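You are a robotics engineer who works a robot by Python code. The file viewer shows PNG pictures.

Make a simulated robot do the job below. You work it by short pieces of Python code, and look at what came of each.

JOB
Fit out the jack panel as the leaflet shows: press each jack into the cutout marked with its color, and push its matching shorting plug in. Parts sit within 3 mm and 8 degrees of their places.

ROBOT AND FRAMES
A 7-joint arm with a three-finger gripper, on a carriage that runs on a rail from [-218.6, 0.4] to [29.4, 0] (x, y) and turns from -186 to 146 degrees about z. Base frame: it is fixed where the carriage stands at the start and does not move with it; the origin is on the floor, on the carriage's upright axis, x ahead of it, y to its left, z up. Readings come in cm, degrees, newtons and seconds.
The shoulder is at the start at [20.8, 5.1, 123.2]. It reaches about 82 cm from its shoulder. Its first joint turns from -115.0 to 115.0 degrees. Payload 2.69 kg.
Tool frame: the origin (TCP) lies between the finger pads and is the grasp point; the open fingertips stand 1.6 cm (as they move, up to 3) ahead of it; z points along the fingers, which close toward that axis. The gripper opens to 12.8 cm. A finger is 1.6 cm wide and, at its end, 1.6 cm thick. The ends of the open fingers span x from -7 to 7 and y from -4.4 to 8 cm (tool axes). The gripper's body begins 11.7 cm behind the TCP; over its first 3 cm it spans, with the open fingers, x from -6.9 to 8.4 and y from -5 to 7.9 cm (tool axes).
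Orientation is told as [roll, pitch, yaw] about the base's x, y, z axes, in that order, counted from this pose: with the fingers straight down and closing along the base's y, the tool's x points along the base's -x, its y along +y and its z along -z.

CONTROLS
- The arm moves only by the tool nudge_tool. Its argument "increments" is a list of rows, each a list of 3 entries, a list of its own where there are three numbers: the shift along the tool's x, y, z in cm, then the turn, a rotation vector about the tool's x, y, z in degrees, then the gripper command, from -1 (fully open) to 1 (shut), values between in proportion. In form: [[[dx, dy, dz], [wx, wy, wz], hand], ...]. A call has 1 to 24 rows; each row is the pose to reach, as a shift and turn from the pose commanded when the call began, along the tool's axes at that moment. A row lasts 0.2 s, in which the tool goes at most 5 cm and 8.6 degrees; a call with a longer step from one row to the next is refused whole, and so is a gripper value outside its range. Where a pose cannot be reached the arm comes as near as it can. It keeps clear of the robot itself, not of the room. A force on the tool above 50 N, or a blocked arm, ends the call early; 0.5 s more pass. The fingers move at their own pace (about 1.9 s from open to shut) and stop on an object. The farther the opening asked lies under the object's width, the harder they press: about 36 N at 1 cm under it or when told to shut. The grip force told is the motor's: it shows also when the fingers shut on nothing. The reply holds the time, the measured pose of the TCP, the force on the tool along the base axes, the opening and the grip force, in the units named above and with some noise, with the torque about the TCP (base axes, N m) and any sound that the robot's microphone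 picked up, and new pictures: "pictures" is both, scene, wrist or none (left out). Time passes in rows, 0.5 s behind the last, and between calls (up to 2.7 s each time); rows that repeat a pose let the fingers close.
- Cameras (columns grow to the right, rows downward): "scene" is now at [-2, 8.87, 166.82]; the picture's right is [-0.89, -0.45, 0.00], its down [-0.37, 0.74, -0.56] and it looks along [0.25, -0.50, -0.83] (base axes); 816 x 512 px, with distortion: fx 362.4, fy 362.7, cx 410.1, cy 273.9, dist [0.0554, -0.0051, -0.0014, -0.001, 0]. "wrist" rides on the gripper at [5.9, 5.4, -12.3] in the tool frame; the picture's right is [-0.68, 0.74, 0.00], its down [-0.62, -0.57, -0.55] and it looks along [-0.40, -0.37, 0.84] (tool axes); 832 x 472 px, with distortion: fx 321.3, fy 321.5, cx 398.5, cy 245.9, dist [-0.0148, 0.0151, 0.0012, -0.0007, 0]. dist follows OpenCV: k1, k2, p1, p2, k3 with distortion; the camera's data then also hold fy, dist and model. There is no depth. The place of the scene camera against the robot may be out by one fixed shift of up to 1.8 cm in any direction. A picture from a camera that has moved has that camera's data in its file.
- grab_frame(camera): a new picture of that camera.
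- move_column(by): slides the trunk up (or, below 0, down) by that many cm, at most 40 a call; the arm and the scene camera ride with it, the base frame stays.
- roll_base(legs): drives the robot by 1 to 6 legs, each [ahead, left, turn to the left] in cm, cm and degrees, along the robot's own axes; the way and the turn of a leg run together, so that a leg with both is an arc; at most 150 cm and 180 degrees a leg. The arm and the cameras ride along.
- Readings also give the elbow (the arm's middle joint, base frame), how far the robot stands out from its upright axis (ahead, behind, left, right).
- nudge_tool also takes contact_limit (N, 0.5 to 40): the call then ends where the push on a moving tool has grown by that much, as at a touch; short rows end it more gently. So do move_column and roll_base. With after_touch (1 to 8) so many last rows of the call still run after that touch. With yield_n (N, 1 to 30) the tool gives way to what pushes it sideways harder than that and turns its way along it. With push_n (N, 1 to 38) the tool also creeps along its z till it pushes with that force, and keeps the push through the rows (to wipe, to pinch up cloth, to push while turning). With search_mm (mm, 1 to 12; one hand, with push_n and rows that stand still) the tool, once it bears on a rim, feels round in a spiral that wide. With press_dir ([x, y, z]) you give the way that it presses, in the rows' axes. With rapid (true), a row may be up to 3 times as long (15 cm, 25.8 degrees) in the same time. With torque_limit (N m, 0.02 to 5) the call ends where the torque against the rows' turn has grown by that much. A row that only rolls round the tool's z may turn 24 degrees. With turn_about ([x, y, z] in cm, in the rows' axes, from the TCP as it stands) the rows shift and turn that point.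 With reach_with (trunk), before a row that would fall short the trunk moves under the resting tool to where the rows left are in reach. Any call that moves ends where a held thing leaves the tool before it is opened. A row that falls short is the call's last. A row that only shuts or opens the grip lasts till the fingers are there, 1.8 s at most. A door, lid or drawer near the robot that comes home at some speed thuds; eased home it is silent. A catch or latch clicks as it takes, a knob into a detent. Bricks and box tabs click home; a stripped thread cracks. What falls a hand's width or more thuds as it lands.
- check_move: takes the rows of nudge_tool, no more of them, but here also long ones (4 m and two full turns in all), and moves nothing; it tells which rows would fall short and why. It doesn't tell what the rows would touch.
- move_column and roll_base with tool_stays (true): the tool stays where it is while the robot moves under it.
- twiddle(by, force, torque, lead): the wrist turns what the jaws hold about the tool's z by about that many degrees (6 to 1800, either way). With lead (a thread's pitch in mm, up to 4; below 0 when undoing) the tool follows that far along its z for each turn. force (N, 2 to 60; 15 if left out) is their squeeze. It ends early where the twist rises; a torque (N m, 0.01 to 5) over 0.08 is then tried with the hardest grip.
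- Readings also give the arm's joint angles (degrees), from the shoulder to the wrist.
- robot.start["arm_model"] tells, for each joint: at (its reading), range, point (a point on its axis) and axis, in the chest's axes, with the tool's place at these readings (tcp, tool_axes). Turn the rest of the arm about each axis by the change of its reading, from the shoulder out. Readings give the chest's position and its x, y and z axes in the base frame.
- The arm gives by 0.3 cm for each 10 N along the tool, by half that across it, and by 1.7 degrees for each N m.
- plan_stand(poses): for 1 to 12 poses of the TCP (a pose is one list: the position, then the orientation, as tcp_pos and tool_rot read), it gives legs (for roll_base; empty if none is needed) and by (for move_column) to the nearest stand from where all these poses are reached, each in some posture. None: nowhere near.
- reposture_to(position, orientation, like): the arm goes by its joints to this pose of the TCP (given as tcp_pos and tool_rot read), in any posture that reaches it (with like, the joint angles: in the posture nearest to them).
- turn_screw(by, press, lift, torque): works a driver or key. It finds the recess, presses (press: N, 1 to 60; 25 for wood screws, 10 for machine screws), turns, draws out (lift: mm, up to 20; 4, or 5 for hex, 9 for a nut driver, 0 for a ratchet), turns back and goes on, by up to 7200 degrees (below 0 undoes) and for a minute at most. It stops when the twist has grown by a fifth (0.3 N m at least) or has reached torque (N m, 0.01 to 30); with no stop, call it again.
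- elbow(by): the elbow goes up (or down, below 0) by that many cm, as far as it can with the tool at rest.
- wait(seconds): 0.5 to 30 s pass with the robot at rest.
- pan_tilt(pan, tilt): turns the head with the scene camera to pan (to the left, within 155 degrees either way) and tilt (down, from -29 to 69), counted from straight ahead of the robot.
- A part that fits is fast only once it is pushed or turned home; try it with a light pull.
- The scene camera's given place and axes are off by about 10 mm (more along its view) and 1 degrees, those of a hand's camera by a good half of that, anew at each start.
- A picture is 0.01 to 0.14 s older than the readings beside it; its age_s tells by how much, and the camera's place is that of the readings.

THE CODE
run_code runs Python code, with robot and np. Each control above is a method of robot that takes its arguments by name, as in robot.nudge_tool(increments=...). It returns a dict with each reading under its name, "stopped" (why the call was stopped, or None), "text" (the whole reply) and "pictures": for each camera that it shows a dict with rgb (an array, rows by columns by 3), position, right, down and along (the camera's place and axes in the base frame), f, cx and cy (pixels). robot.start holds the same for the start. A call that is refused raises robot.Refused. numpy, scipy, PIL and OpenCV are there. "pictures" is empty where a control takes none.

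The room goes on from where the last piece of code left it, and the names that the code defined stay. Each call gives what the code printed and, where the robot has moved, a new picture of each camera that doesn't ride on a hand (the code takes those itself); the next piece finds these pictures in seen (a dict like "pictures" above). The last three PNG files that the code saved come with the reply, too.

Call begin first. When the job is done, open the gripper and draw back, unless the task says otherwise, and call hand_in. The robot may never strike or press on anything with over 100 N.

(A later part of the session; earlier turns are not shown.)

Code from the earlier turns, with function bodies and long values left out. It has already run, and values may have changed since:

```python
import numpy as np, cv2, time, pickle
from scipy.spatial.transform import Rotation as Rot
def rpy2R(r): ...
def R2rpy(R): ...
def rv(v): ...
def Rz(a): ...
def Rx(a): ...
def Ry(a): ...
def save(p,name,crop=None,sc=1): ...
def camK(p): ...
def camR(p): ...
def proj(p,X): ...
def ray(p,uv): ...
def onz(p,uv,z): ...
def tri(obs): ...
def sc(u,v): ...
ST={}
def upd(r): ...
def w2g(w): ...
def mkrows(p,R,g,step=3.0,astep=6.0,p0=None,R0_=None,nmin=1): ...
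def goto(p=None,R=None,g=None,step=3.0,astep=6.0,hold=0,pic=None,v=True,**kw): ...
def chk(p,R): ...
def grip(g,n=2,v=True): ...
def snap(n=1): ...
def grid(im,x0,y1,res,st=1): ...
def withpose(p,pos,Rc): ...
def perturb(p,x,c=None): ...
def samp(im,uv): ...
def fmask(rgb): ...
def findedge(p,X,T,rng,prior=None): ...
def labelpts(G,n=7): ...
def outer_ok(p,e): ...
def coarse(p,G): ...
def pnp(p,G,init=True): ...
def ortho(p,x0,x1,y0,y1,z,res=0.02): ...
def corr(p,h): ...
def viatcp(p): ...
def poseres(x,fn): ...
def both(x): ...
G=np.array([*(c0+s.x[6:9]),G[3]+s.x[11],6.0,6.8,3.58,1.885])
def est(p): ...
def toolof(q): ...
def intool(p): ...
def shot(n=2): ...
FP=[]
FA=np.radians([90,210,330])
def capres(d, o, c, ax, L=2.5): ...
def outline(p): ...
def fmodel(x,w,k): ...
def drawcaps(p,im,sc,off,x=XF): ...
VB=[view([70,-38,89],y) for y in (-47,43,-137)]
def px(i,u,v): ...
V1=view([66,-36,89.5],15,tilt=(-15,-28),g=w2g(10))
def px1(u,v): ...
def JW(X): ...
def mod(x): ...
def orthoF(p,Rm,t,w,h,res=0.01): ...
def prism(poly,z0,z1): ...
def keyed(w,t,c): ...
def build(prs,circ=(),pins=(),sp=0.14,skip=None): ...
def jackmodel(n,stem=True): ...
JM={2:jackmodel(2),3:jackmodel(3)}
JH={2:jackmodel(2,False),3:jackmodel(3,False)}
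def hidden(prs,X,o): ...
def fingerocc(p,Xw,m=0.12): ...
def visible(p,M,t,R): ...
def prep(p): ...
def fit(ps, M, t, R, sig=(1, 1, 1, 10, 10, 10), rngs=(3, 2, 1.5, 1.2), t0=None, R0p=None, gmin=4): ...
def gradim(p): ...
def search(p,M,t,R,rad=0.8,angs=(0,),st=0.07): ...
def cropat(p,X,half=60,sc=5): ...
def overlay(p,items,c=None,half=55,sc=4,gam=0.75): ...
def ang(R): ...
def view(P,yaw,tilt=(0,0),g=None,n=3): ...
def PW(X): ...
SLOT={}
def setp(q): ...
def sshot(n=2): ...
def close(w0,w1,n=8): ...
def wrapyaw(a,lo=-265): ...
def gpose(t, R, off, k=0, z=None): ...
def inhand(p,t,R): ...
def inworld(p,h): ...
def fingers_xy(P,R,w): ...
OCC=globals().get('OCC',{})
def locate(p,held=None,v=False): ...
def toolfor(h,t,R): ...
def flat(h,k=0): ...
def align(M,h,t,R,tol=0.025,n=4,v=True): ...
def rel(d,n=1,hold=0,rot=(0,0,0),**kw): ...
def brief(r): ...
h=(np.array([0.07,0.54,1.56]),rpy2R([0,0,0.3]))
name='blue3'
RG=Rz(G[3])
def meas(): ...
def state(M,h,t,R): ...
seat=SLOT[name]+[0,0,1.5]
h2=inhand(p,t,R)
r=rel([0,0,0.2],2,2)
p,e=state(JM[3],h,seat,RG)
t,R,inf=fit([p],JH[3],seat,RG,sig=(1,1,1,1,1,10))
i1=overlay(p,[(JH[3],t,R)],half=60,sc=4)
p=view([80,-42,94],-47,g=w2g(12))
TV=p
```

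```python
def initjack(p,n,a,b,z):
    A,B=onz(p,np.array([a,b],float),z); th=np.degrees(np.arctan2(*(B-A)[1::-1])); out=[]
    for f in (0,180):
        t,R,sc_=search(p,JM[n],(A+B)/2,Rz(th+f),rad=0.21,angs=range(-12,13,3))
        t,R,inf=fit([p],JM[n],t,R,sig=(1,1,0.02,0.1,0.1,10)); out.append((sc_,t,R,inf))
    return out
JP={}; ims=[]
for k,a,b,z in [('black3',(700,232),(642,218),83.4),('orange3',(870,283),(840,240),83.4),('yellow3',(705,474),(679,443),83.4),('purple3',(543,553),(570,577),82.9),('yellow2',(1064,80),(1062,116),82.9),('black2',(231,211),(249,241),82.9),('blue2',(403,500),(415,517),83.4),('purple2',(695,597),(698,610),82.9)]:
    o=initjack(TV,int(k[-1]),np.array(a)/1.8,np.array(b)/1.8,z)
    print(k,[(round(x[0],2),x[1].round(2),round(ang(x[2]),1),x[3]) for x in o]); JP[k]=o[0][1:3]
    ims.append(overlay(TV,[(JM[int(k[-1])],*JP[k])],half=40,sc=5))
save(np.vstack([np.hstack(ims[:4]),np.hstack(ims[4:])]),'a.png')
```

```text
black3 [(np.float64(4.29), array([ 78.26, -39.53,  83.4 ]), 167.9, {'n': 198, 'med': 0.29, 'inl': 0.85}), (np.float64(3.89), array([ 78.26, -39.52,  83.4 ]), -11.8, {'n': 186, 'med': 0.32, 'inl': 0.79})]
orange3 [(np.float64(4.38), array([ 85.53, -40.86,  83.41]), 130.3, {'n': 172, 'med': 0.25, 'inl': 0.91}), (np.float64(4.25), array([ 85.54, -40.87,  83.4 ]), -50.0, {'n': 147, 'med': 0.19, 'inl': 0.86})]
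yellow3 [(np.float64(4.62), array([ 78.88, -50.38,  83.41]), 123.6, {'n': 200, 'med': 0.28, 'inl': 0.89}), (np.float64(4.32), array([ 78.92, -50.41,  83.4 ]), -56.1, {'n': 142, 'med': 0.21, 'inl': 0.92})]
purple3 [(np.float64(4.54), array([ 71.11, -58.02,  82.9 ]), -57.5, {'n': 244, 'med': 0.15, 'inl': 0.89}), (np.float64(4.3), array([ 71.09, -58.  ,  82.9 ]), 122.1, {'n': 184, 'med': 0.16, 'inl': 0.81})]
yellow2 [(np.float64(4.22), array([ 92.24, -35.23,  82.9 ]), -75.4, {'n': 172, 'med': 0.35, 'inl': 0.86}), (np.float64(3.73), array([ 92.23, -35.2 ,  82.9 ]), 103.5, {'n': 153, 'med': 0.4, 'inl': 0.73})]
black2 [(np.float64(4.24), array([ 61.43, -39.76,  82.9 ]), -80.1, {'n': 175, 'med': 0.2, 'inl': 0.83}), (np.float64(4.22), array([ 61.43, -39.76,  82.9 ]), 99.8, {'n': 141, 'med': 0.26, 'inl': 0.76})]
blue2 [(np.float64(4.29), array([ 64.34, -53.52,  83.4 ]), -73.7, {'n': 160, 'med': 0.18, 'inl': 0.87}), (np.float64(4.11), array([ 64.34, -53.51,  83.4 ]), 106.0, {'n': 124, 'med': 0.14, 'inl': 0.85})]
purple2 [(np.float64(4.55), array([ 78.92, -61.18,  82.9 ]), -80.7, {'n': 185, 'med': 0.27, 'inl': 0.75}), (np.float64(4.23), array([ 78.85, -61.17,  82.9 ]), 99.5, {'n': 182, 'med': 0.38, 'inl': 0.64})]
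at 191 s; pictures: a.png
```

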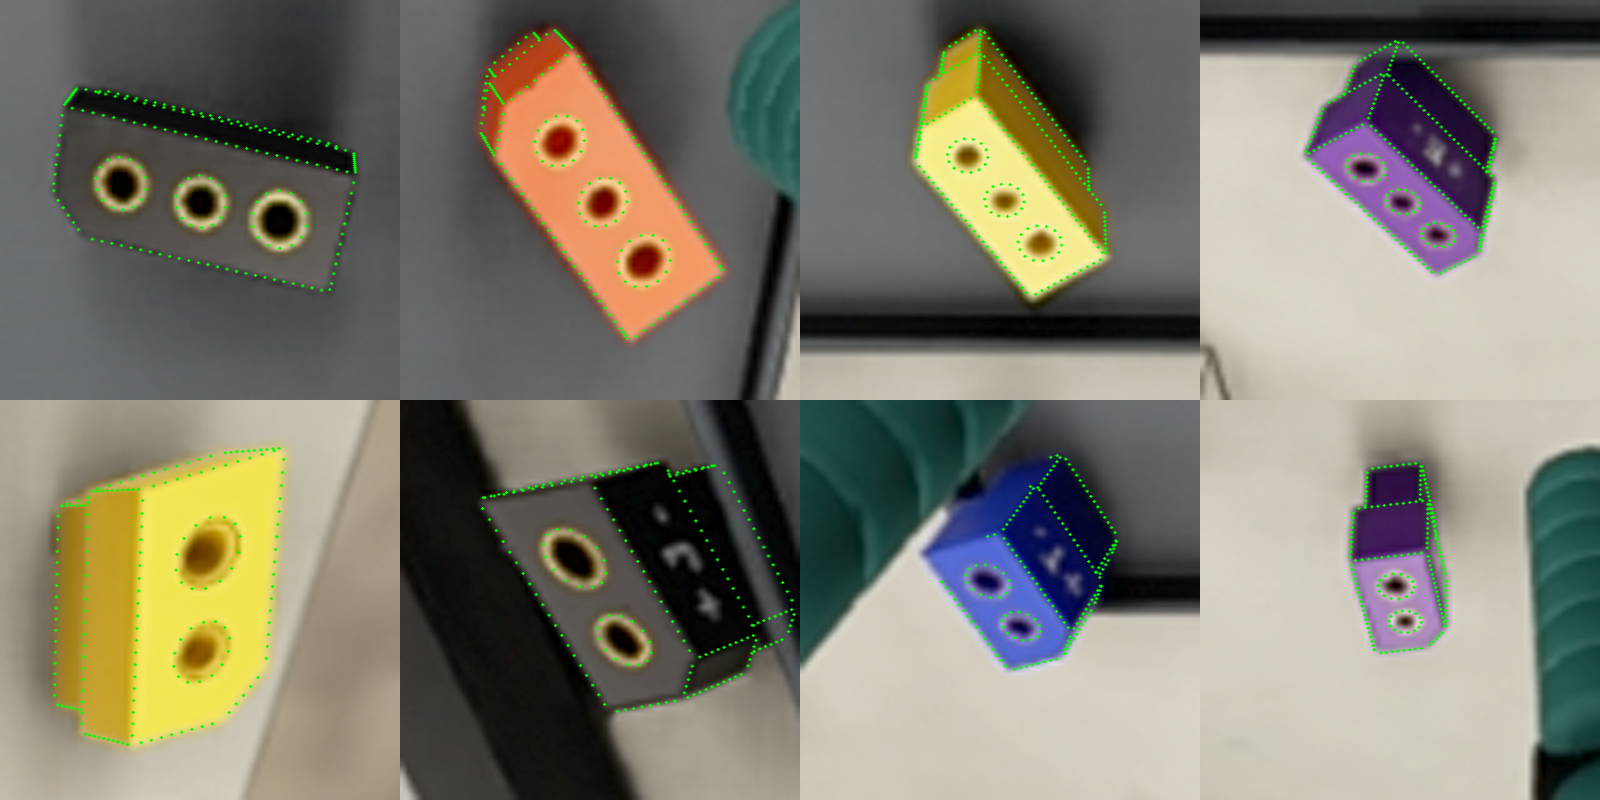

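```python
lib=r'''
def okmove(r):
    if r['stopped'] or 'out of reach' in r['text']: raise RuntimeError(brief(r))
    return r
GOFF={3:0.54,2:0.50}; GW={3:2.72,2:2.6}
def pickjack(name,k=0,wo=5.2,zs=92.5,dz=1.57):
    n=int(name[-1]); M=JM[n]; t,R=JP[name]; z=t[2]; sig=(1,1,0.02,0.1,0.1,10)
    P,Rt=gpose(t,R,GOFF[n],k,z=zs); okmove(goto(P,Rt,g=w2g(wo),v=False))
    P[2]=z+4.2; okmove(goto(P,Rt,step=1.5,hold=2,v=False)); p=sshot()
    t,R,_=search(p,M,t,R,rad=0.42,angs=(-3,0,3)); t,R,inf=fit([p],M,t,R,sig=sig); print(name,t,round(ang(R),1),inf); ims=[overlay(p,[(M,t,R)],half=65,sc=4)]
    save(ims[0],'a.png'); assert inf['inl']>0.65
    JP[name]=(np.r_[t[:2],z],Rz(ang(R)))
    P,Rt=gpose(t,R,GOFF[n],k,z=z+dz); okmove(goto(P,Rt,step=0.6,hold=2,contact_limit=4,v=False)); p=sshot()
    t,R,inf=fit([p],M,t,R,sig=sig); P,Rt=gpose(t,R,GOFF[n],k,z=z+dz); d=P-ST['p']; print('  off',d)
    if np.abs(d).max()>0.1:
        rel(d*0.8,1,1); p=sshot(); t,R,inf=fit([p],M,t,R,sig=sig)
    h=inhand(p,t,R); r=close(wo-0.4,1.55,7); print('  closed',r['grip_width'],r['grip_force'])
    okmove(rel([0,0,2.5],4,1)); p=sshot(3)
    t,R,inf=fit([p],M,*inworld(p,h),sig=(1,1,0.03,0.7,0.7,10)); h=inhand(p,t,R); print('  inhand',h[0],R2rpy(h[1]),inf,ST['r']['grip_width']); ims.append(overlay(p,[(M,t,R)],half=65,sc=4))
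    save(np.hstack(ims),'a.png'); assert inf['inl']>0.6
    okmove(goto(np.r_[ST['p'][:2],zs],step=1.5,v=False))
    return flat(h)
def state(M,h,t,R):
    p=setp(locate(shot(1),(M,h))); tw,Rw=inworld(p,h); return p,np.r_[tw-t,Rot.from_matrix(Rw@R.T).as_rotvec(degrees=True)]
def align(M,h,t,R,tol=0.045,n=5,v=True):
    for i in range(n):
        p,e=state(M,h,t,R)
        if v: print('  err',e,p['loc']['n'],p['loc']['med'])
        if np.abs(e[:2]).max()<tol and abs(e[2])<0.15 and np.abs(e[3:]).max()<0.5 or i==n-1: break
        d=-e[:3]*np.where(np.abs(e[:3])>0.15,0.85,0.6); ro=-e[3:]*np.where(np.abs(e[3:])>0.3,0.7,0)
        d=d-np.cross(np.radians(ro),inworld(p,h)[0]-ST['p'])
        rel(d,1,1,rot=ro)
    return p,e
def heard(r): return [l for l in r['text'].split('\n') if l.startswith('heard')]
def putjack(name,h,wo=4.5):
    n=int(name[-1]); M=JM[n]; RG=Rz(G[3]); seat=SLOT[name]+[0,0,1.57]; tt=seat+[0,0,1.65]
    P,Rt=toolfor(h,tt,RG); okmove(goto(np.r_[P[:2],92.5],Rt,v=False)); okmove(goto(P+[0,0,0.3],Rt,step=1,hold=2,v=False))
    p,e=state(M,h,tt,RG); t,R,inf=fit([p],M,*inworld(p,h),sig=(1,1,0.02,0.5,0.5,10)); h2=flat(inhand(p,t,R)); print('  refit',h2[0]-h[0],R2rpy(h2[1])[2],inf)
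    if inf['inl']>0.7: h=h2
    p,e=align(M,h,tt,RG)
    r=rel([0,0,-0.9],9,2,contact_limit=9); p,e=state(M,h,seat,RG); print('  in',e[:3],r.get('mean force'),bool(r['stopped']))
    if e[2]>1.15:
        save(overlay(p,[(M,*inworld(p,h))],half=90,sc=4),'b.png'); raise RuntimeError('on the rim')
    snd=[]; last=e[2]
    for i in range(14):
        r=rel([0,0,-0.3 if i<3 else -0.2],2,2,contact_limit=30); snd+=heard(r); p,e=state(M,h,seat,RG); F=r.get('mean force',r['ft_force'])
        print('   z %.2f F %s %s'%(e[2],F,heard(r)))
        if r['stopped'] or F[2]>30 or (F[2]>22 and e[2]<0.12 and last-e[2]<0.02): break
        last=e[2]
    rel([0,0,F[2]*0.031],3,1)
    grip(w2g(wo),2,v=False); rel([0,0,3],3,1); p=setp(locate(shot(2)))
    t,R,inf=fit([p],JH[n],seat,RG,sig=(1,1,1,1,1,10)); print('  seated',t-seat,round(ang(R),1),inf,snd); save(overlay(p,[(JH[n],t,R)],half=60,sc=4),'b.png')
    OCC['j_'+name]=(JH[n],seat,RG)
    okmove(goto(np.r_[ST['p'][:2],92.5],v=False))
'''
open('lib8.py','w').write(lib); exec(lib)
h=pickjack('black3',k=2)
```

```text
black3 [ 78.137 -39.406  83.409] 167.4 {'n': 192, 'med': 0.2, 'inl': 0.88}
  off [-0.044  0.001  0.121]
  closed 2.56 34.3
  inhand [ 0.443 -0.235  1.6  ] [   0.147    0.715 -120.008] {'n': 114, 'med': 0.27, 'inl': 0.89} 2.56
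at 204 s; pictures: scene, a.png
```

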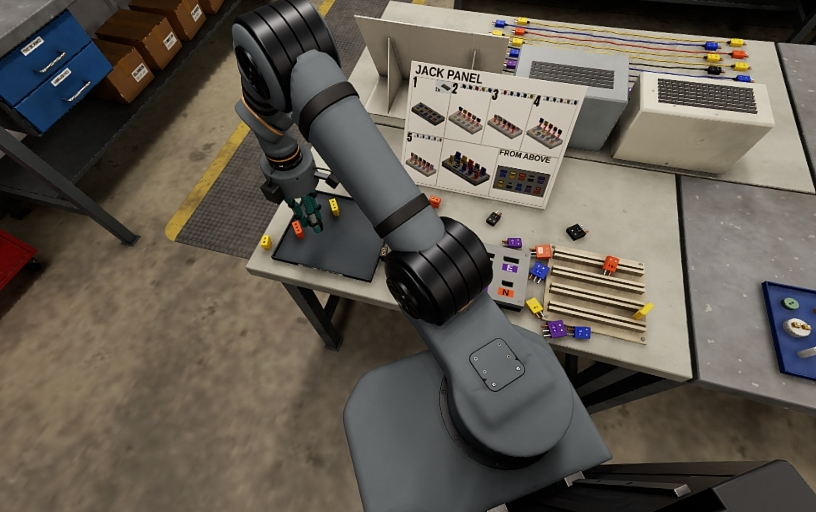

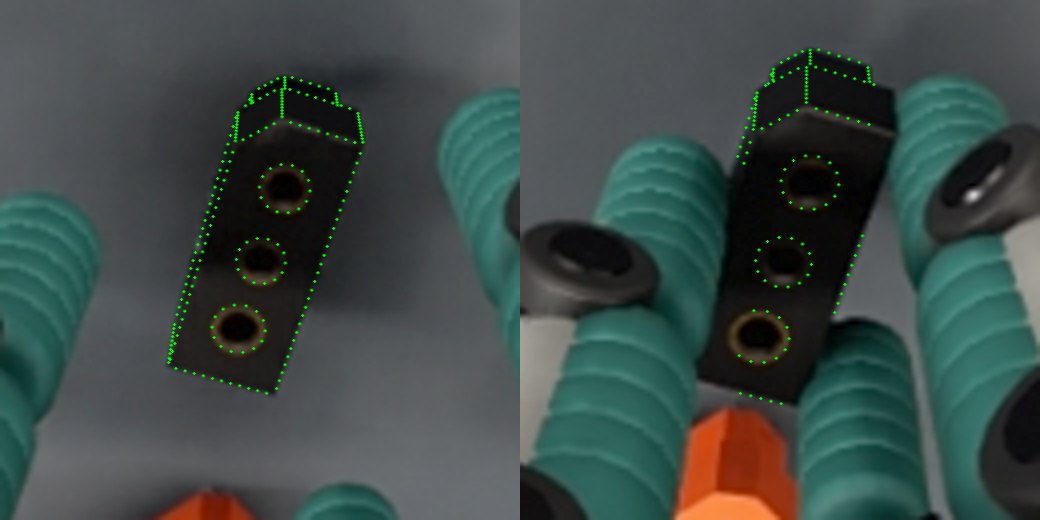

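```python
putjack('black3',h)
```

```text
refit [ 0.002  0.002 -0.002] -120.33861740072255 {'n': 127, 'med': 0.27, 'inl': 0.8}
  err [ 0.224  0.225  0.386 -0.224  0.053  0.344] 111 0.07
  err [ 0.04   0.061  0.087 -0.194  0.029  0.332] 109 0.06
  err [ 0.031  0.05  -0.043 -0.164 -0.045  0.164] 110 0.08
  err [ 0.033  0.015  0.038 -0.184 -0.022 -0.171] 111 0.08
  in [0.017 0.036 0.981] [3.24, 0.53, 6.88] False
   z 0.65 F [3.29, 0.6, 5.82] []
   z 0.57 F [3.45, 0.68, 9.71] []
   z 0.48 F [3.93, -0.21, 17.05] []
   z 0.41 F [1.57, 0.74, 20.26] []
   z 0.05 F [2.89, -0.16, 15.1] ['heard: snap']
   z 0.04 F [4.59, -0.84, 20.62] []
   z 0.04 F [4.47, 0.07, 26.0] []
  seated [-0.019  0.015  0.003] -0.8 {'n': 190, 'med': 0.16, 'inl': 0.82} ['heard: snap']
at 227 s; pictures: scene, b.png
```

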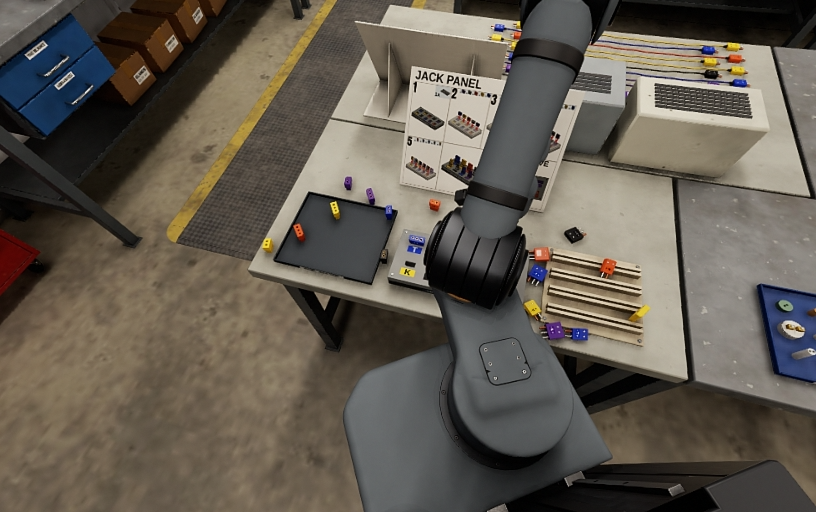

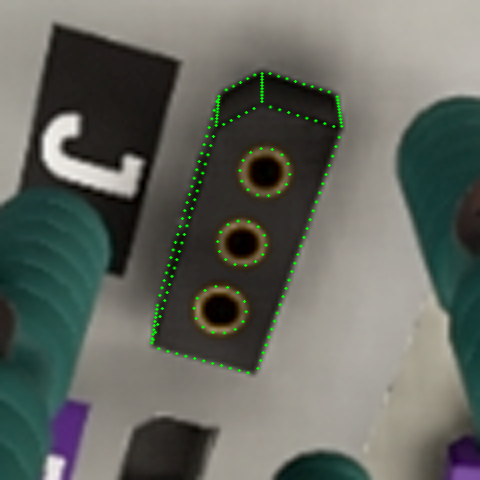

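```python
h=pickjack('orange3',k=2); putjack('orange3',h)
```

```text
orange3 [ 85.402 -40.706  83.414] 130.5 {'n': 183, 'med': 0.28, 'inl': 0.83}
  off [ 0.09  -0.006 -0.137]
  closed 2.56 34.5
  inhand [ 0.414 -0.282  1.537] [   0.036    0.106 -121.343] {'n': 102, 'med': 0.26, 'inl': 0.86} 2.56
  refit [ 0.003 -0.001 -0.006] -120.577993083237 {'n': 118, 'med': 0.28, 'inl': 0.87}
  err [-0.029  0.11   0.36  -0.084  0.004 -0.675] 143 0.08
  err [-0.053  0.046  0.05   0.025 -0.117 -0.185] 142 0.12
  err [-0.025  0.049  0.028  0.063 -0.092 -0.197] 143 0.11
  err [ 0.087  0.076  0.024  0.067 -0.079 -0.2  ] 145 0.09
  err [-0.021  0.031  0.022  0.049 -0.069 -0.187] 142 0.11
  in [0.    0.023 0.977] [1.97, 0.37, 5.57] False
   z 0.68 F [-0.33, 1.02, 5.64] []
   z 0.59 F [0.33, -0.15, 11.21] []
   z 0.48 F [0.66, -0.29, 16.76] []
   z 0.42 F [1.13, -0.39, 19.74] []
   z 0.10 F [1.07, 0.0, 15.5] ['heard: snap']
   z 0.04 F [2.13, -1.3, 21.61] []
   z 0.04 F [2.95, -1.88, 27.57] []
  seated [0.027 0.023 0.105] -1.0 {'n': 151, 'med': 0.15, 'inl': 0.95} ['heard: snap']
at 262 s; pictures: scene, a.png, b.png
```

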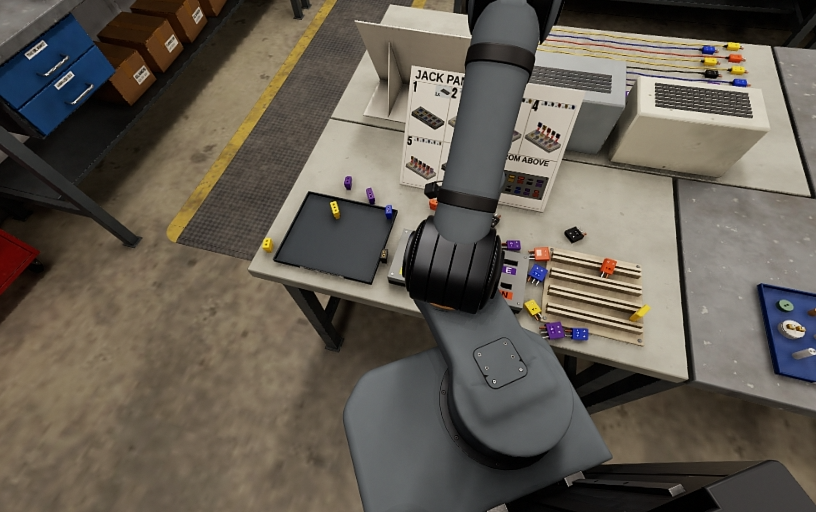

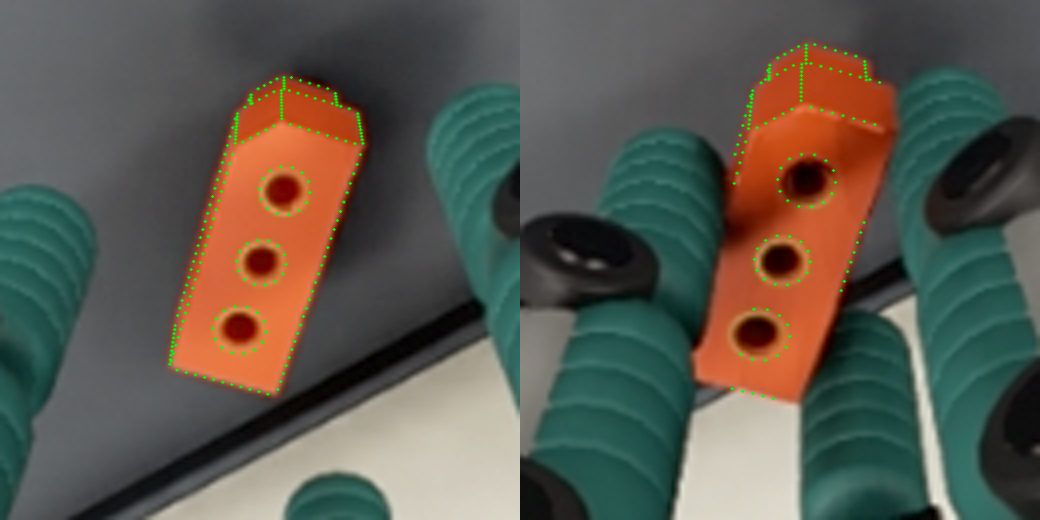

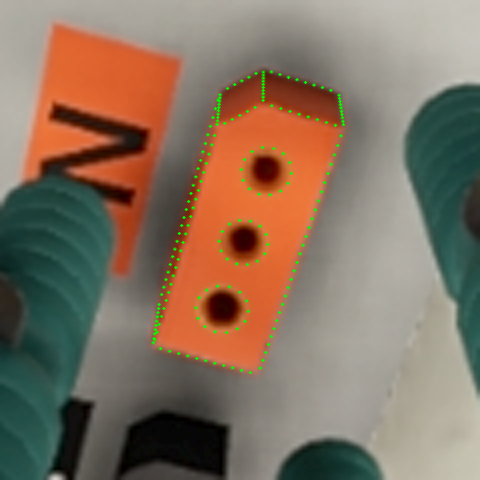

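```python
print(tri([(TV,np.array([879,513])/1.8),(VB[0],np.array([1074,630])/1.8),(V1,np.array([640,502])/1.8)]))
print(tri([(VB[0],np.array([481,122])/1.8),(V1,np.array([816,0])/1.8)]), onz(VB[0],np.array([[481,122],[577,630],[1339,126]])/1.8,81.3))
for k,kk in (('yellow3',2),('purple3',0)):
    P,Rt=gpose(*JP[k],0.54,kk,z=84.5); print(k,fingers_xy(P,Rt,5.2)[:,:2],chk(P,Rt),chk(P+[0,0,8],Rt))
h=pickjack('yellow3',k=2); putjack('yellow3',h)
```

```text
(array([ 89.314, -55.515,  81.241]), [0.6490052213641919, 1.0821675374827695, 1.076561798901625])
(array([ 62.462, -31.603,  80.947]), [1.2557268741609637, 1.5827495046862419]) [[ 62.58  -31.641  81.3  ]
 [ 62.525 -55.289  81.3  ]
 [ 89.278 -31.761  81.3  ]]
yellow3 [[ 79.118 -46.689]
 [ 82.381 -51.592]
 [ 76.504 -51.966]] every row is in reach every row is in reach
purple3 [[ 73.517 -56.483]
 [ 70.798 -61.706]
 [ 67.634 -56.739]] every row is in reach every row is in reach
yellow3 [ 78.847 -50.38   83.414] 124.1 {'n': 139, 'med': 0.4, 'inl': 0.8}
  off [-0.025  0.056 -0.072]
  closed 2.54 34.3
  inhand [ 0.479 -0.202  1.622] [  -0.206    0.658 -120.   ] {'n': 95, 'med': 0.2, 'inl': 0.84} 2.54
  refit [-0.015 -0.001 -0.003] -119.88815192580478 {'n': 119, 'med': 0.33, 'inl': 0.75}
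  err [ 0.034  0.24   0.309  0.004 -0.182  0.139] 169 0.06
  err [ 0.006 -0.005  0.101 -0.03  -0.218  0.157] 168 0.08
  in [0.052 0.016 0.998] [2.03, 3.17, 7.57] True
   z 0.88 F [2.19, 1.3, 5.68] []
   z 0.67 F [-0.29, 2.97, 8.94] []
   z 0.59 F [0.39, 1.39, 12.4] []
   z 0.48 F [0.3, 2.03, 17.48] []
   z 0.22 F [0.13, 2.45, 14.17] ['heard: snap']
   z 0.09 F [0.26, 2.6, 16.57] []
   z 0.10 F [2.9, 0.33, 22.95] []
  seated [0.028 0.025 0.109] 0.3 {'n': 179, 'med': 0.22, 'inl': 0.8} ['heard: snap']
at 295 s; pictures: scene, a.png, b.png
```

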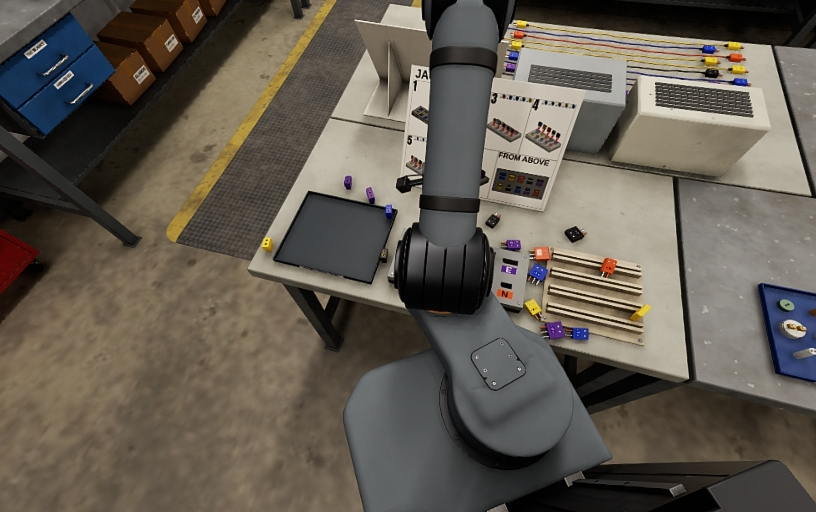

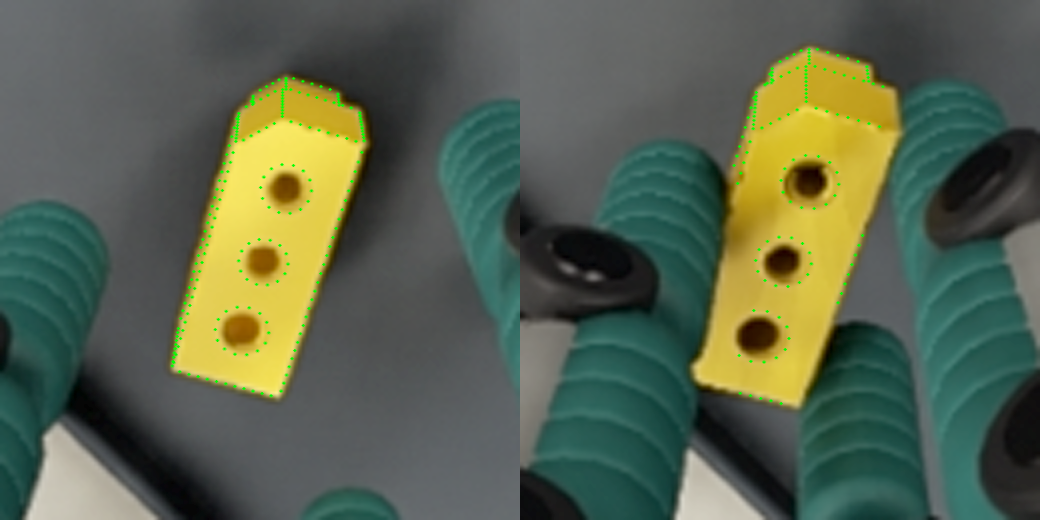

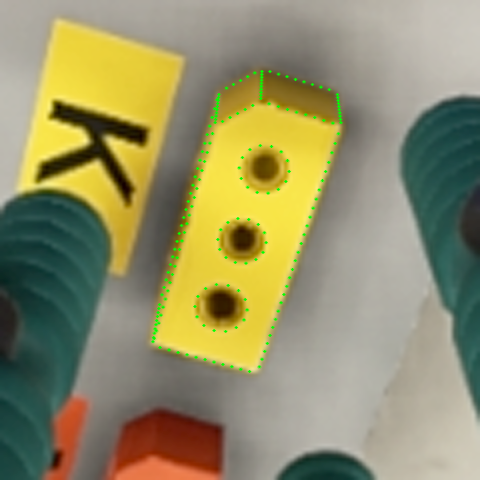

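```python
h=pickjack('purple3',k=0); putjack('purple3',h)
```

```text
purple3 [ 71.077 -58.145  82.904] -57.5 {'n': 201, 'med': 0.29, 'inl': 0.83}
  off [-0.016  0.006  0.015]
  closed 2.71 34.1
  inhand [-0.014  0.53   1.536] [0.349 0.579 0.13 ] {'n': 98, 'med': 0.12, 'inl': 0.85} 2.71
  refit [0.061 0.026 0.002] 0.6791593783885932 {'n': 104, 'med': 0.2, 'inl': 0.96}
  err [-0.221  0.016  0.349 -0.205 -0.225 -0.714] 222 0.06
  err [-0.035  0.023  0.025 -0.274 -0.222 -0.193] 217 0.06
  in [-0.015  0.057  0.912] [-2.48, -0.37, 5.61] False
   z 0.70 F [-2.77, -0.34, 8.46] []
   z 0.61 F [-2.68, 0.04, 13.77] []
   z 0.48 F [-3.82, 0.42, 19.45] []
   z 0.12 F [-1.15, 1.34, 14.58] ['heard: snap']
   z 0.10 F [-4.1, -0.49, 20.09] []
   z 0.10 F [-1.75, -0.28, 25.91] []
  seated [-0.002  0.019  0.046] -0.2 {'n': 168, 'med': 0.15, 'inl': 0.92} ['heard: snap']
at 324 s; pictures: scene, a.png, b.png
```

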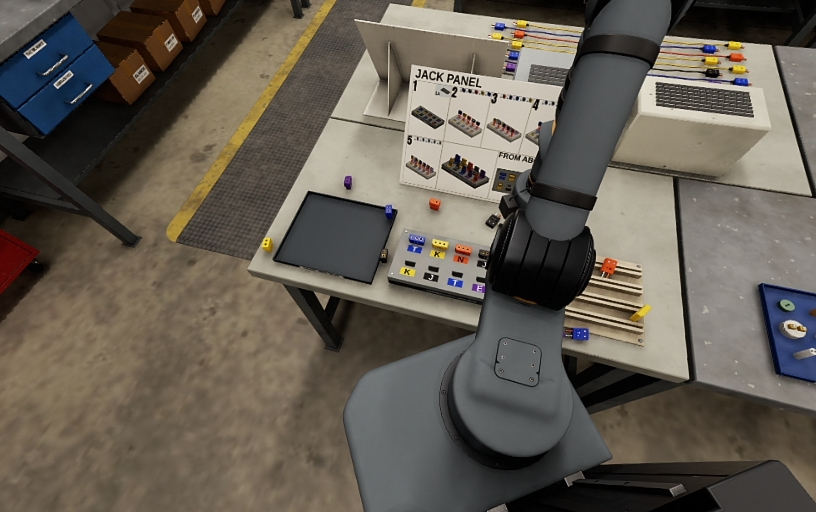

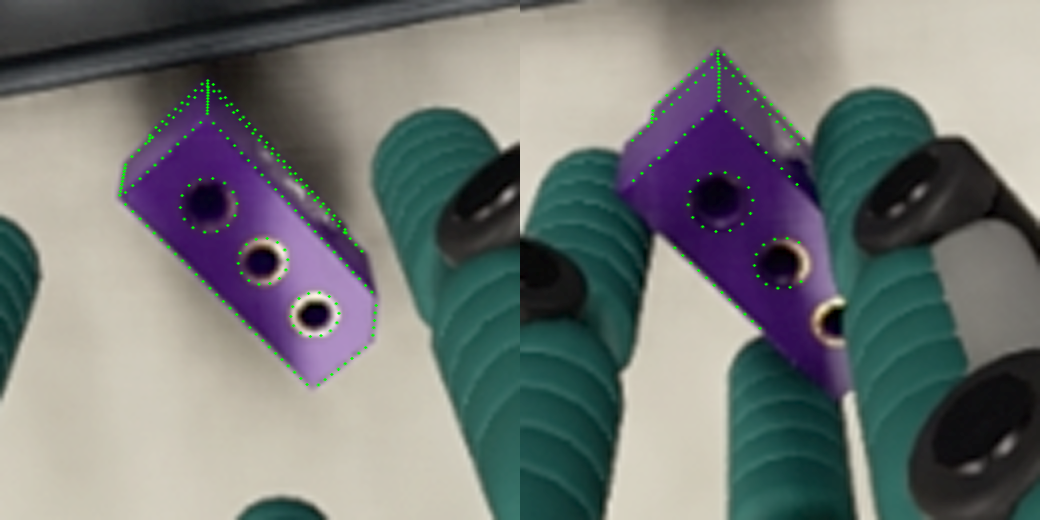

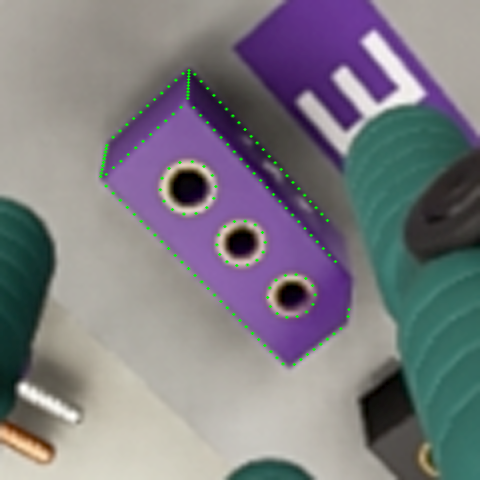

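```python
p=view([51,-53,92.5],-47,g=w2g(9))
t0=onz(FP[3],[[230+(1065-0)/1.6-340,100+0]],82.9)
q=FP[2]; c=onz(q,[[230+(1518-1088)/1.6,100+404/1.6]],82.9)[0]; print(c)
t,R,s_=search(p,JM[2],c,Rz(0),rad=0.7,angs=range(-45,46,5)); t,R,inf=fit([p],JM[2],t,R,sig=(1,1,0.02,0.1,0.1,10)); print(t,ang(R),inf)
JP['orange2']=(np.r_[t[:2],82.9],Rz(ang(R))); save(overlay(p,[(JM[2],t,R)],half=60,sc=5),'c.png')
GOFF[2]=0.48
if inf['inl']>0.75: h=pickjack('orange2',k=0,wo=5.0)
```

```text
[ 52.29  -59.456  82.9  ]
[ 52.631 -59.667  82.901] -7.133492405157331 {'n': 192, 'med': 0.2, 'inl': 0.81}
orange2 [ 52.617 -59.619  82.903] -7.1 {'n': 161, 'med': 0.31, 'inl': 0.79}
  off [ 0.199  0.009 -0.007]
  closed 2.2 18.1
  inhand [0.011 0.547 1.507] [-0.187  0.56   3.256] {'n': 35, 'med': 0.47, 'inl': 0.57} 2.2
Traceback (most recent call last):
  File "code37", line 8, in <module>
    if inf['inl']>0.75: h=pickjack('orange2',k=0,wo=5.0)
                          ~~~~~~~~^^^^^^^^^^^^^^^^^^^^^^
AssertionError
at 335 s; pictures: scene, c.png, a.png
```

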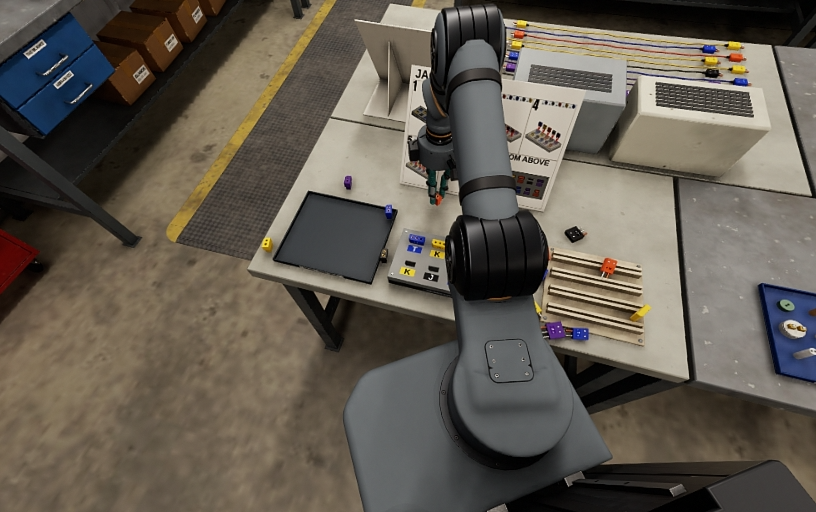

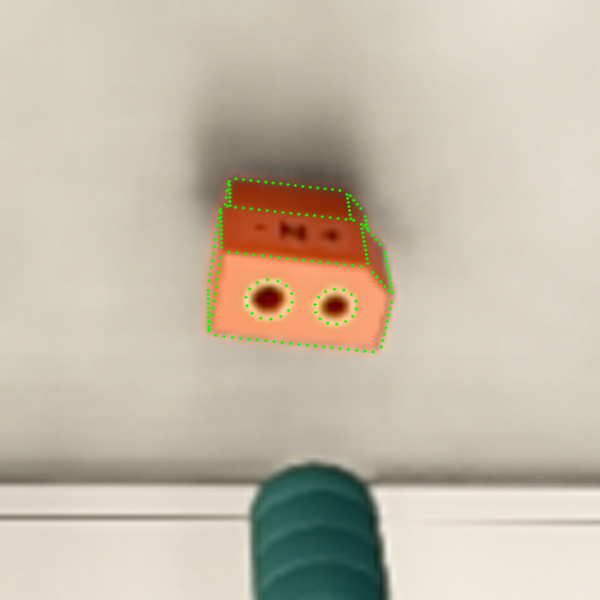

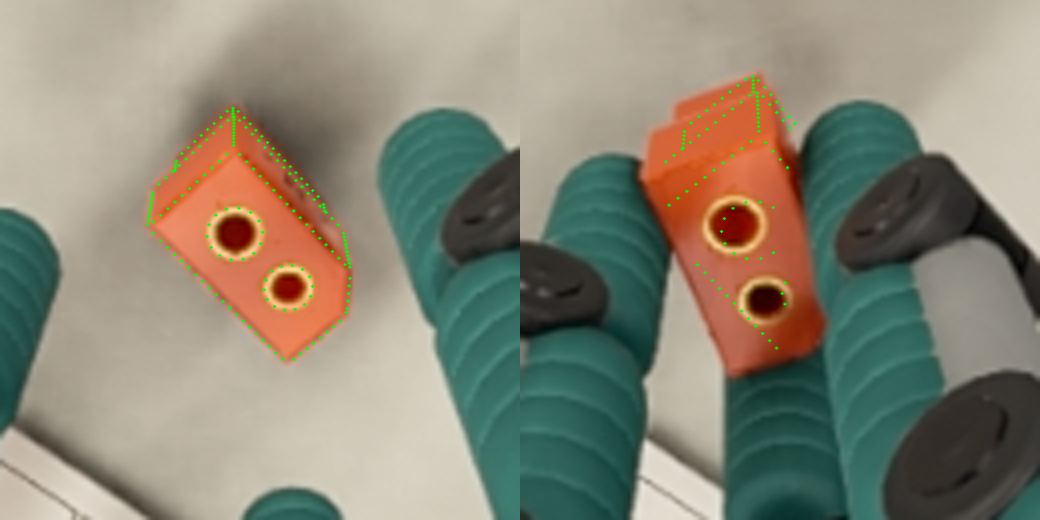

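```python
r=close(1.55,0.9,3); print(brief(r)); p=sshot(3)
tp,tR=toolof(p); t,R=inworld(p,(np.array([0.2,0.3,1.51]),rpy2R([0,0,0])))
t,R,s_=search(p,JM[2],t,R,rad=0.6,angs=range(-40,1,3)); t,R,inf=fit([p],JM[2],t,R,sig=(1,1,0.04,2,2,10)); h=inhand(p,t,R); print(h[0],R2rpy(h[1]),inf)
save(overlay(p,[(JM[2],t,R)],half=55,sc=7),'a.png')
```

```text
t=336.0 p=[52.67, -60.12, 86.78] rot=[0.0, -0.4, -7.0] F=[-0.13, -0.09, -0.15] T=[0.03, 0.01, -0.02] w=2.2 gf=35.3
[0.25  0.243 1.506] [-0.294  0.193 23.255] {'n': 94, 'med': 0.13, 'inl': 0.86}
at 336 s; pictures: scene, a.png
```

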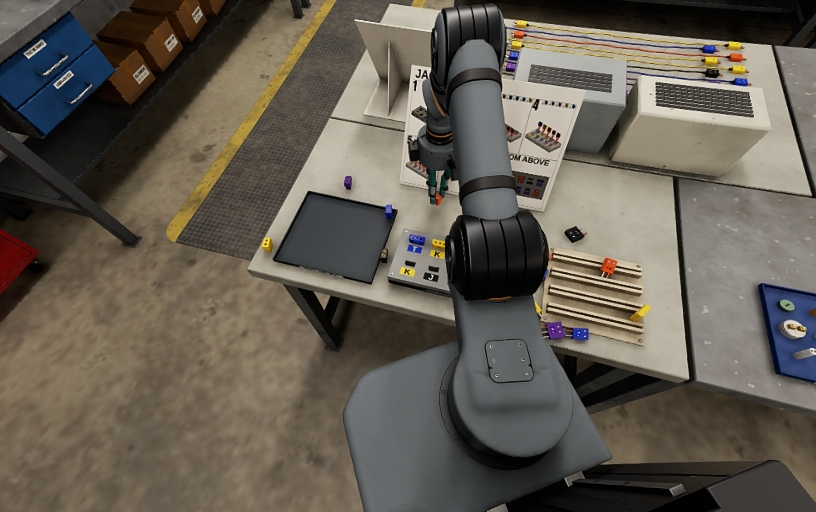

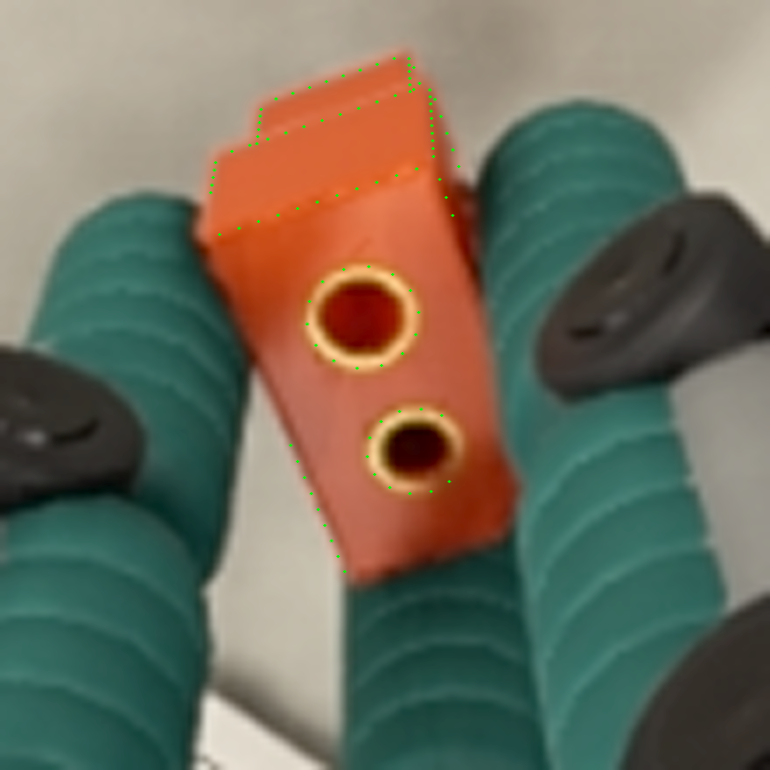

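```python
h=flat(h); okmove(goto(np.r_[ST['p'][:2],92.5],step=1.5,v=False)); putjack('orange2',h,wo=4.0)
```

```text
refit [ 0.004 -0.004 -0.001] 24.017765032864816 {'n': 86, 'med': 0.22, 'inl': 0.74}
  err [-0.14   0.206  0.471 -0.335  0.26  -0.436] 71 0.08
  err [-0.09  -0.004  0.012 -0.228  0.272 -0.402] 70 0.08
  err [-0.082 -0.02   0.043 -0.302  0.265  0.135] 69 0.08
  err [0.013 0.048 0.046 0.127 0.131 0.064] 73 0.07
  err [-0.072  0.046  0.031  0.125  0.127  0.067] 73 0.08
  in [ 0.037 -0.013  0.916] [0.38, 0.3, 4.15] False
   z 0.60 F [1.65, -0.43, 5.69] []
   z 0.48 F [1.84, -0.71, 10.68] []
   z 0.35 F [-0.36, -1.83, 17.72] []
   z 0.08 F [2.53, 0.14, 15.03] []
   z -0.06 F [2.2, -1.3, 16.35] ['heard: snap']
   z -0.07 F [1.77, -0.34, 24.67] []
  seated [-0.059  0.001  0.074] -1.0 {'n': 131, 'med': 0.25, 'inl': 0.89} ['heard: snap']
at 356 s; pictures: scene, b.png
```

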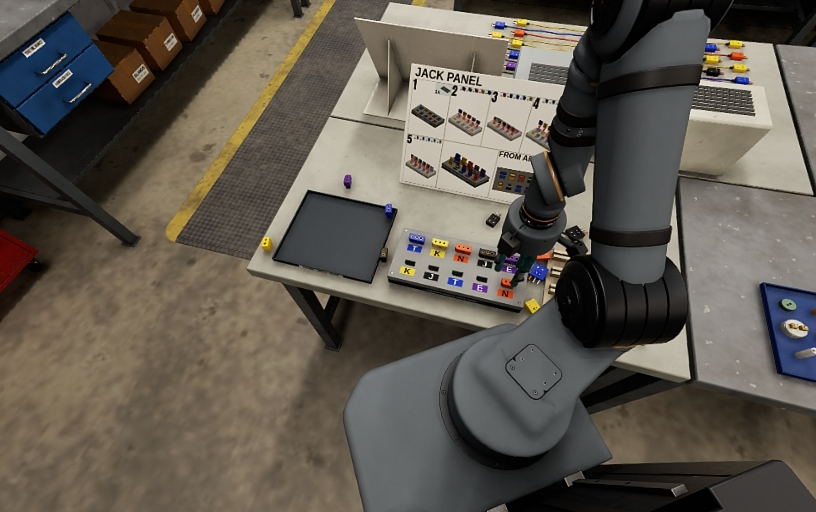

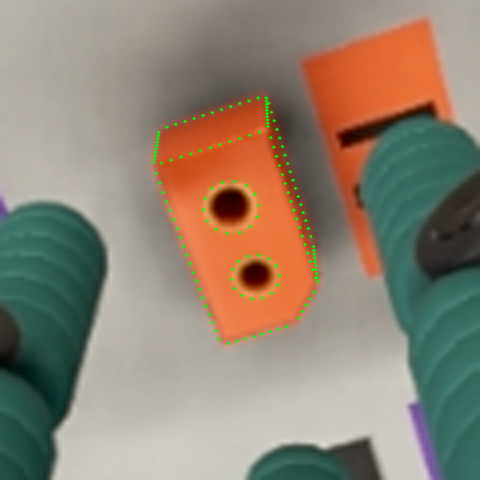

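```python
lib=r'''
def endgrip(k,end,off,z):
    ph=np.degrees(FA[k]); return np.r_[-off*np.cos(FA[k]),-off*np.sin(FA[k]),z],rpy2R([0,0,ph-180 if end>0 else ph])
def pick2(name,M,t,R,h0,wo,wc,zs=92.5,up=2.6,lift=2.5,sr=0.42):
    z=t[2]; sig=(1,1,0.02,0.1,0.1,10)
    P,Rt=toolfor(h0,t,R); okmove(goto(np.r_[P[:2],zs],Rt,g=w2g(wo),v=False))
    okmove(goto(P+[0,0,up],Rt,step=1.5,hold=2,v=False)); p=sshot()
    t,R,_=search(p,M,t,R,rad=sr,angs=(-3,0,3)); t,R,inf=fit([p],M,t,R,sig=sig); print(name,t,round(ang(R),1),inf); ims=[overlay(p,[(M,t,R)],half=65,sc=4)]
    save(ims[0],'a.png'); assert inf['inl']>0.62
    t[2]=z; R=Rz(ang(R)); P,Rt=toolfor(h0,t,R); okmove(goto(P,Rt,step=0.5,hold=2,contact_limit=4,v=False)); p=sshot()
    t,R,inf=fit([p],M,t,R,sig=sig); P,Rt=toolfor(h0,t,Rz(ang(R))); d=P-ST['p']; print('  off',d)
    if np.abs(d).max()>0.1:
        rel(d*0.8,1,1); p=sshot(); t,R,inf=fit([p],M,t,R,sig=sig)
    h=inhand(p,t,R); r=close(wo-0.2,wc,7); print('  closed',r['grip_width'],r['grip_force'])
    okmove(rel([0,0,lift],5,1)); p=sshot(3)
    t,R,_=search(p,M,*inworld(p,h),rad=0.28,angs=range(-9,10,3))
    t,R,inf=fit([p],M,t,R,sig=(1,1,0.03,0.7,0.7,10)); h=inhand(p,t,R); print('  inhand',h[0],R2rpy(h[1]),inf,ST['r']['grip_width']); ims.append(overlay(p,[(M,t,R)],half=65,sc=4))
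    save(np.hstack(ims),'a.png'); assert inf['inl']>0.6
    okmove(goto(np.r_[ST['p'][:2],zs],step=1.5,v=False))
    return flat(h)
'''
open('lib9.py','w').write(lib); exec(lib)
t,R=JP['blue2']; h=pick2('blue2',JM[2],np.r_[t[:2],83.4],Rz(ang(R)),endgrip(1,1,0.41,1.56),4.0,0.9)
```

```text
blue2 [ 64.166 -53.704  83.406] -74.1 {'n': 155, 'med': 0.38, 'inl': 0.68}
  off [-0.029  0.025  0.086]
  closed 2.18 35.3
  inhand [0.287 0.208 1.472] [-0.325  0.391 29.373] {'n': 89, 'med': 0.23, 'inl': 0.75} 2.18
at 368 s; pictures: scene, a.png
```

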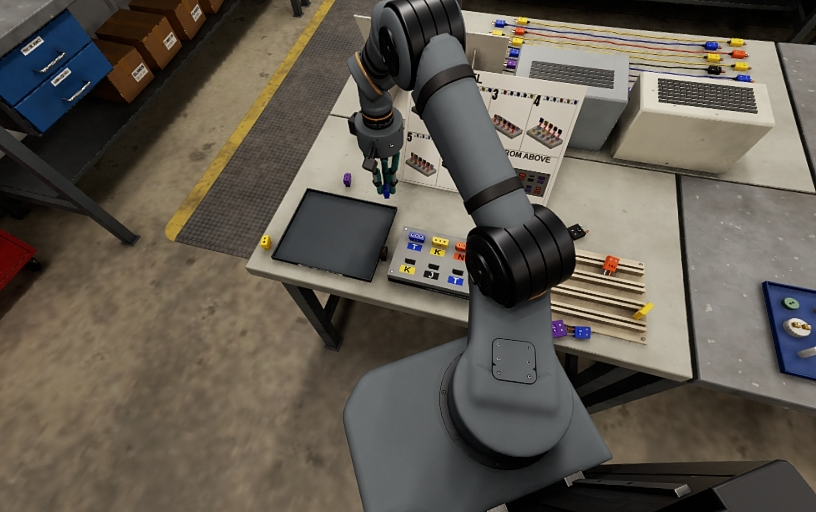

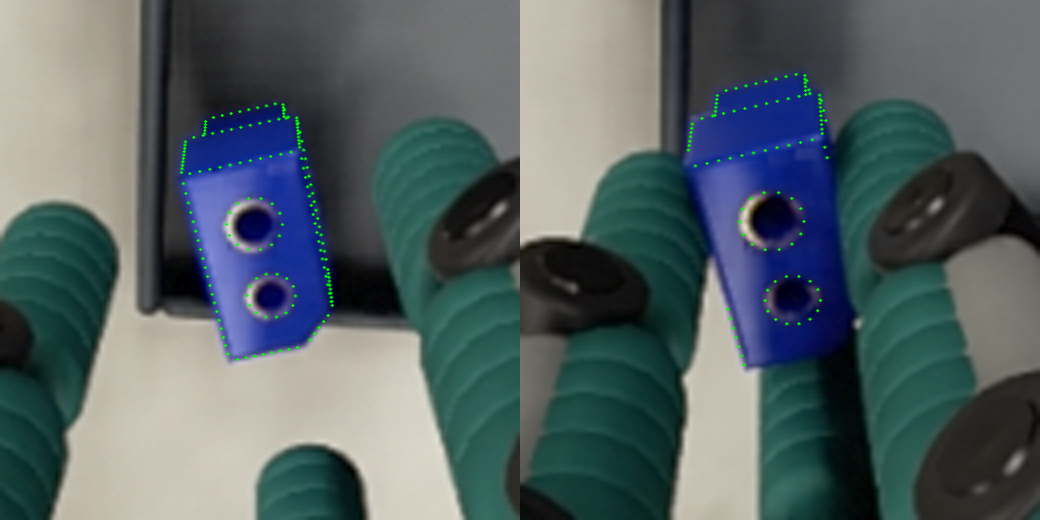

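```python
putjack('blue2',h,wo=4.0)
t,R=JP['yellow2']; h0=endgrip(1,1,0.37,1.56); P,Rt=toolfor(h0,np.r_[t[:2],82.9],Rz(ang(R))); print(chk(P,Rt),chk(P+[0,0,8],Rt))
h=pick2('yellow2',JM[2],np.r_[t[:2],82.9],Rz(ang(R)),h0,4.0,0.9)
```

```text
refit [ 0.012  0.024 -0.003] 30.274536169269087 {'n': 93, 'med': 0.25, 'inl': 0.78}
  err [ 0.013  0.167  0.053 -0.101 -0.117 -0.552] 119 0.07
  err [ 0.074  0.026  0.082 -0.058 -0.095 -0.109] 118 0.06
  err [-0.024 -0.033  0.062 -0.025 -0.105 -0.098] 113 0.07
  in [-0.03   0.028  1.018] [-0.56, 0.28, 5.23] False
   z 0.70 F [0.02, -0.36, 4.79] []
   z 0.58 F [1.99, 1.1, 10.84] []
   z 0.45 F [-0.87, -1.25, 17.46] []
   z 0.24 F [-1.0, -0.45, 14.36] []
   z 0.03 F [-0.34, 1.91, 16.53] ['heard: snap']
   z 0.03 F [-1.43, -0.72, 20.22] []
   z 0.02 F [-1.94, -1.11, 26.01] []
  seated [-0.033  0.011  0.111] -0.2 {'n': 145, 'med': 0.16, 'inl': 0.87} ['heard: snap']
every row is in reach every row is in reach
yellow2 [ 92.084 -35.157  82.907] -75.1 {'n': 163, 'med': 0.35, 'inl': 0.8}
  off [ 0.076 -0.171  0.038]
  closed 2.14 34.8
  inhand [0.267 0.186 1.528] [ 0.25   0.361 31.626] {'n': 85, 'med': 0.26, 'inl': 0.86} 2.14
at 401 s; pictures: scene, b.png, a.png
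```

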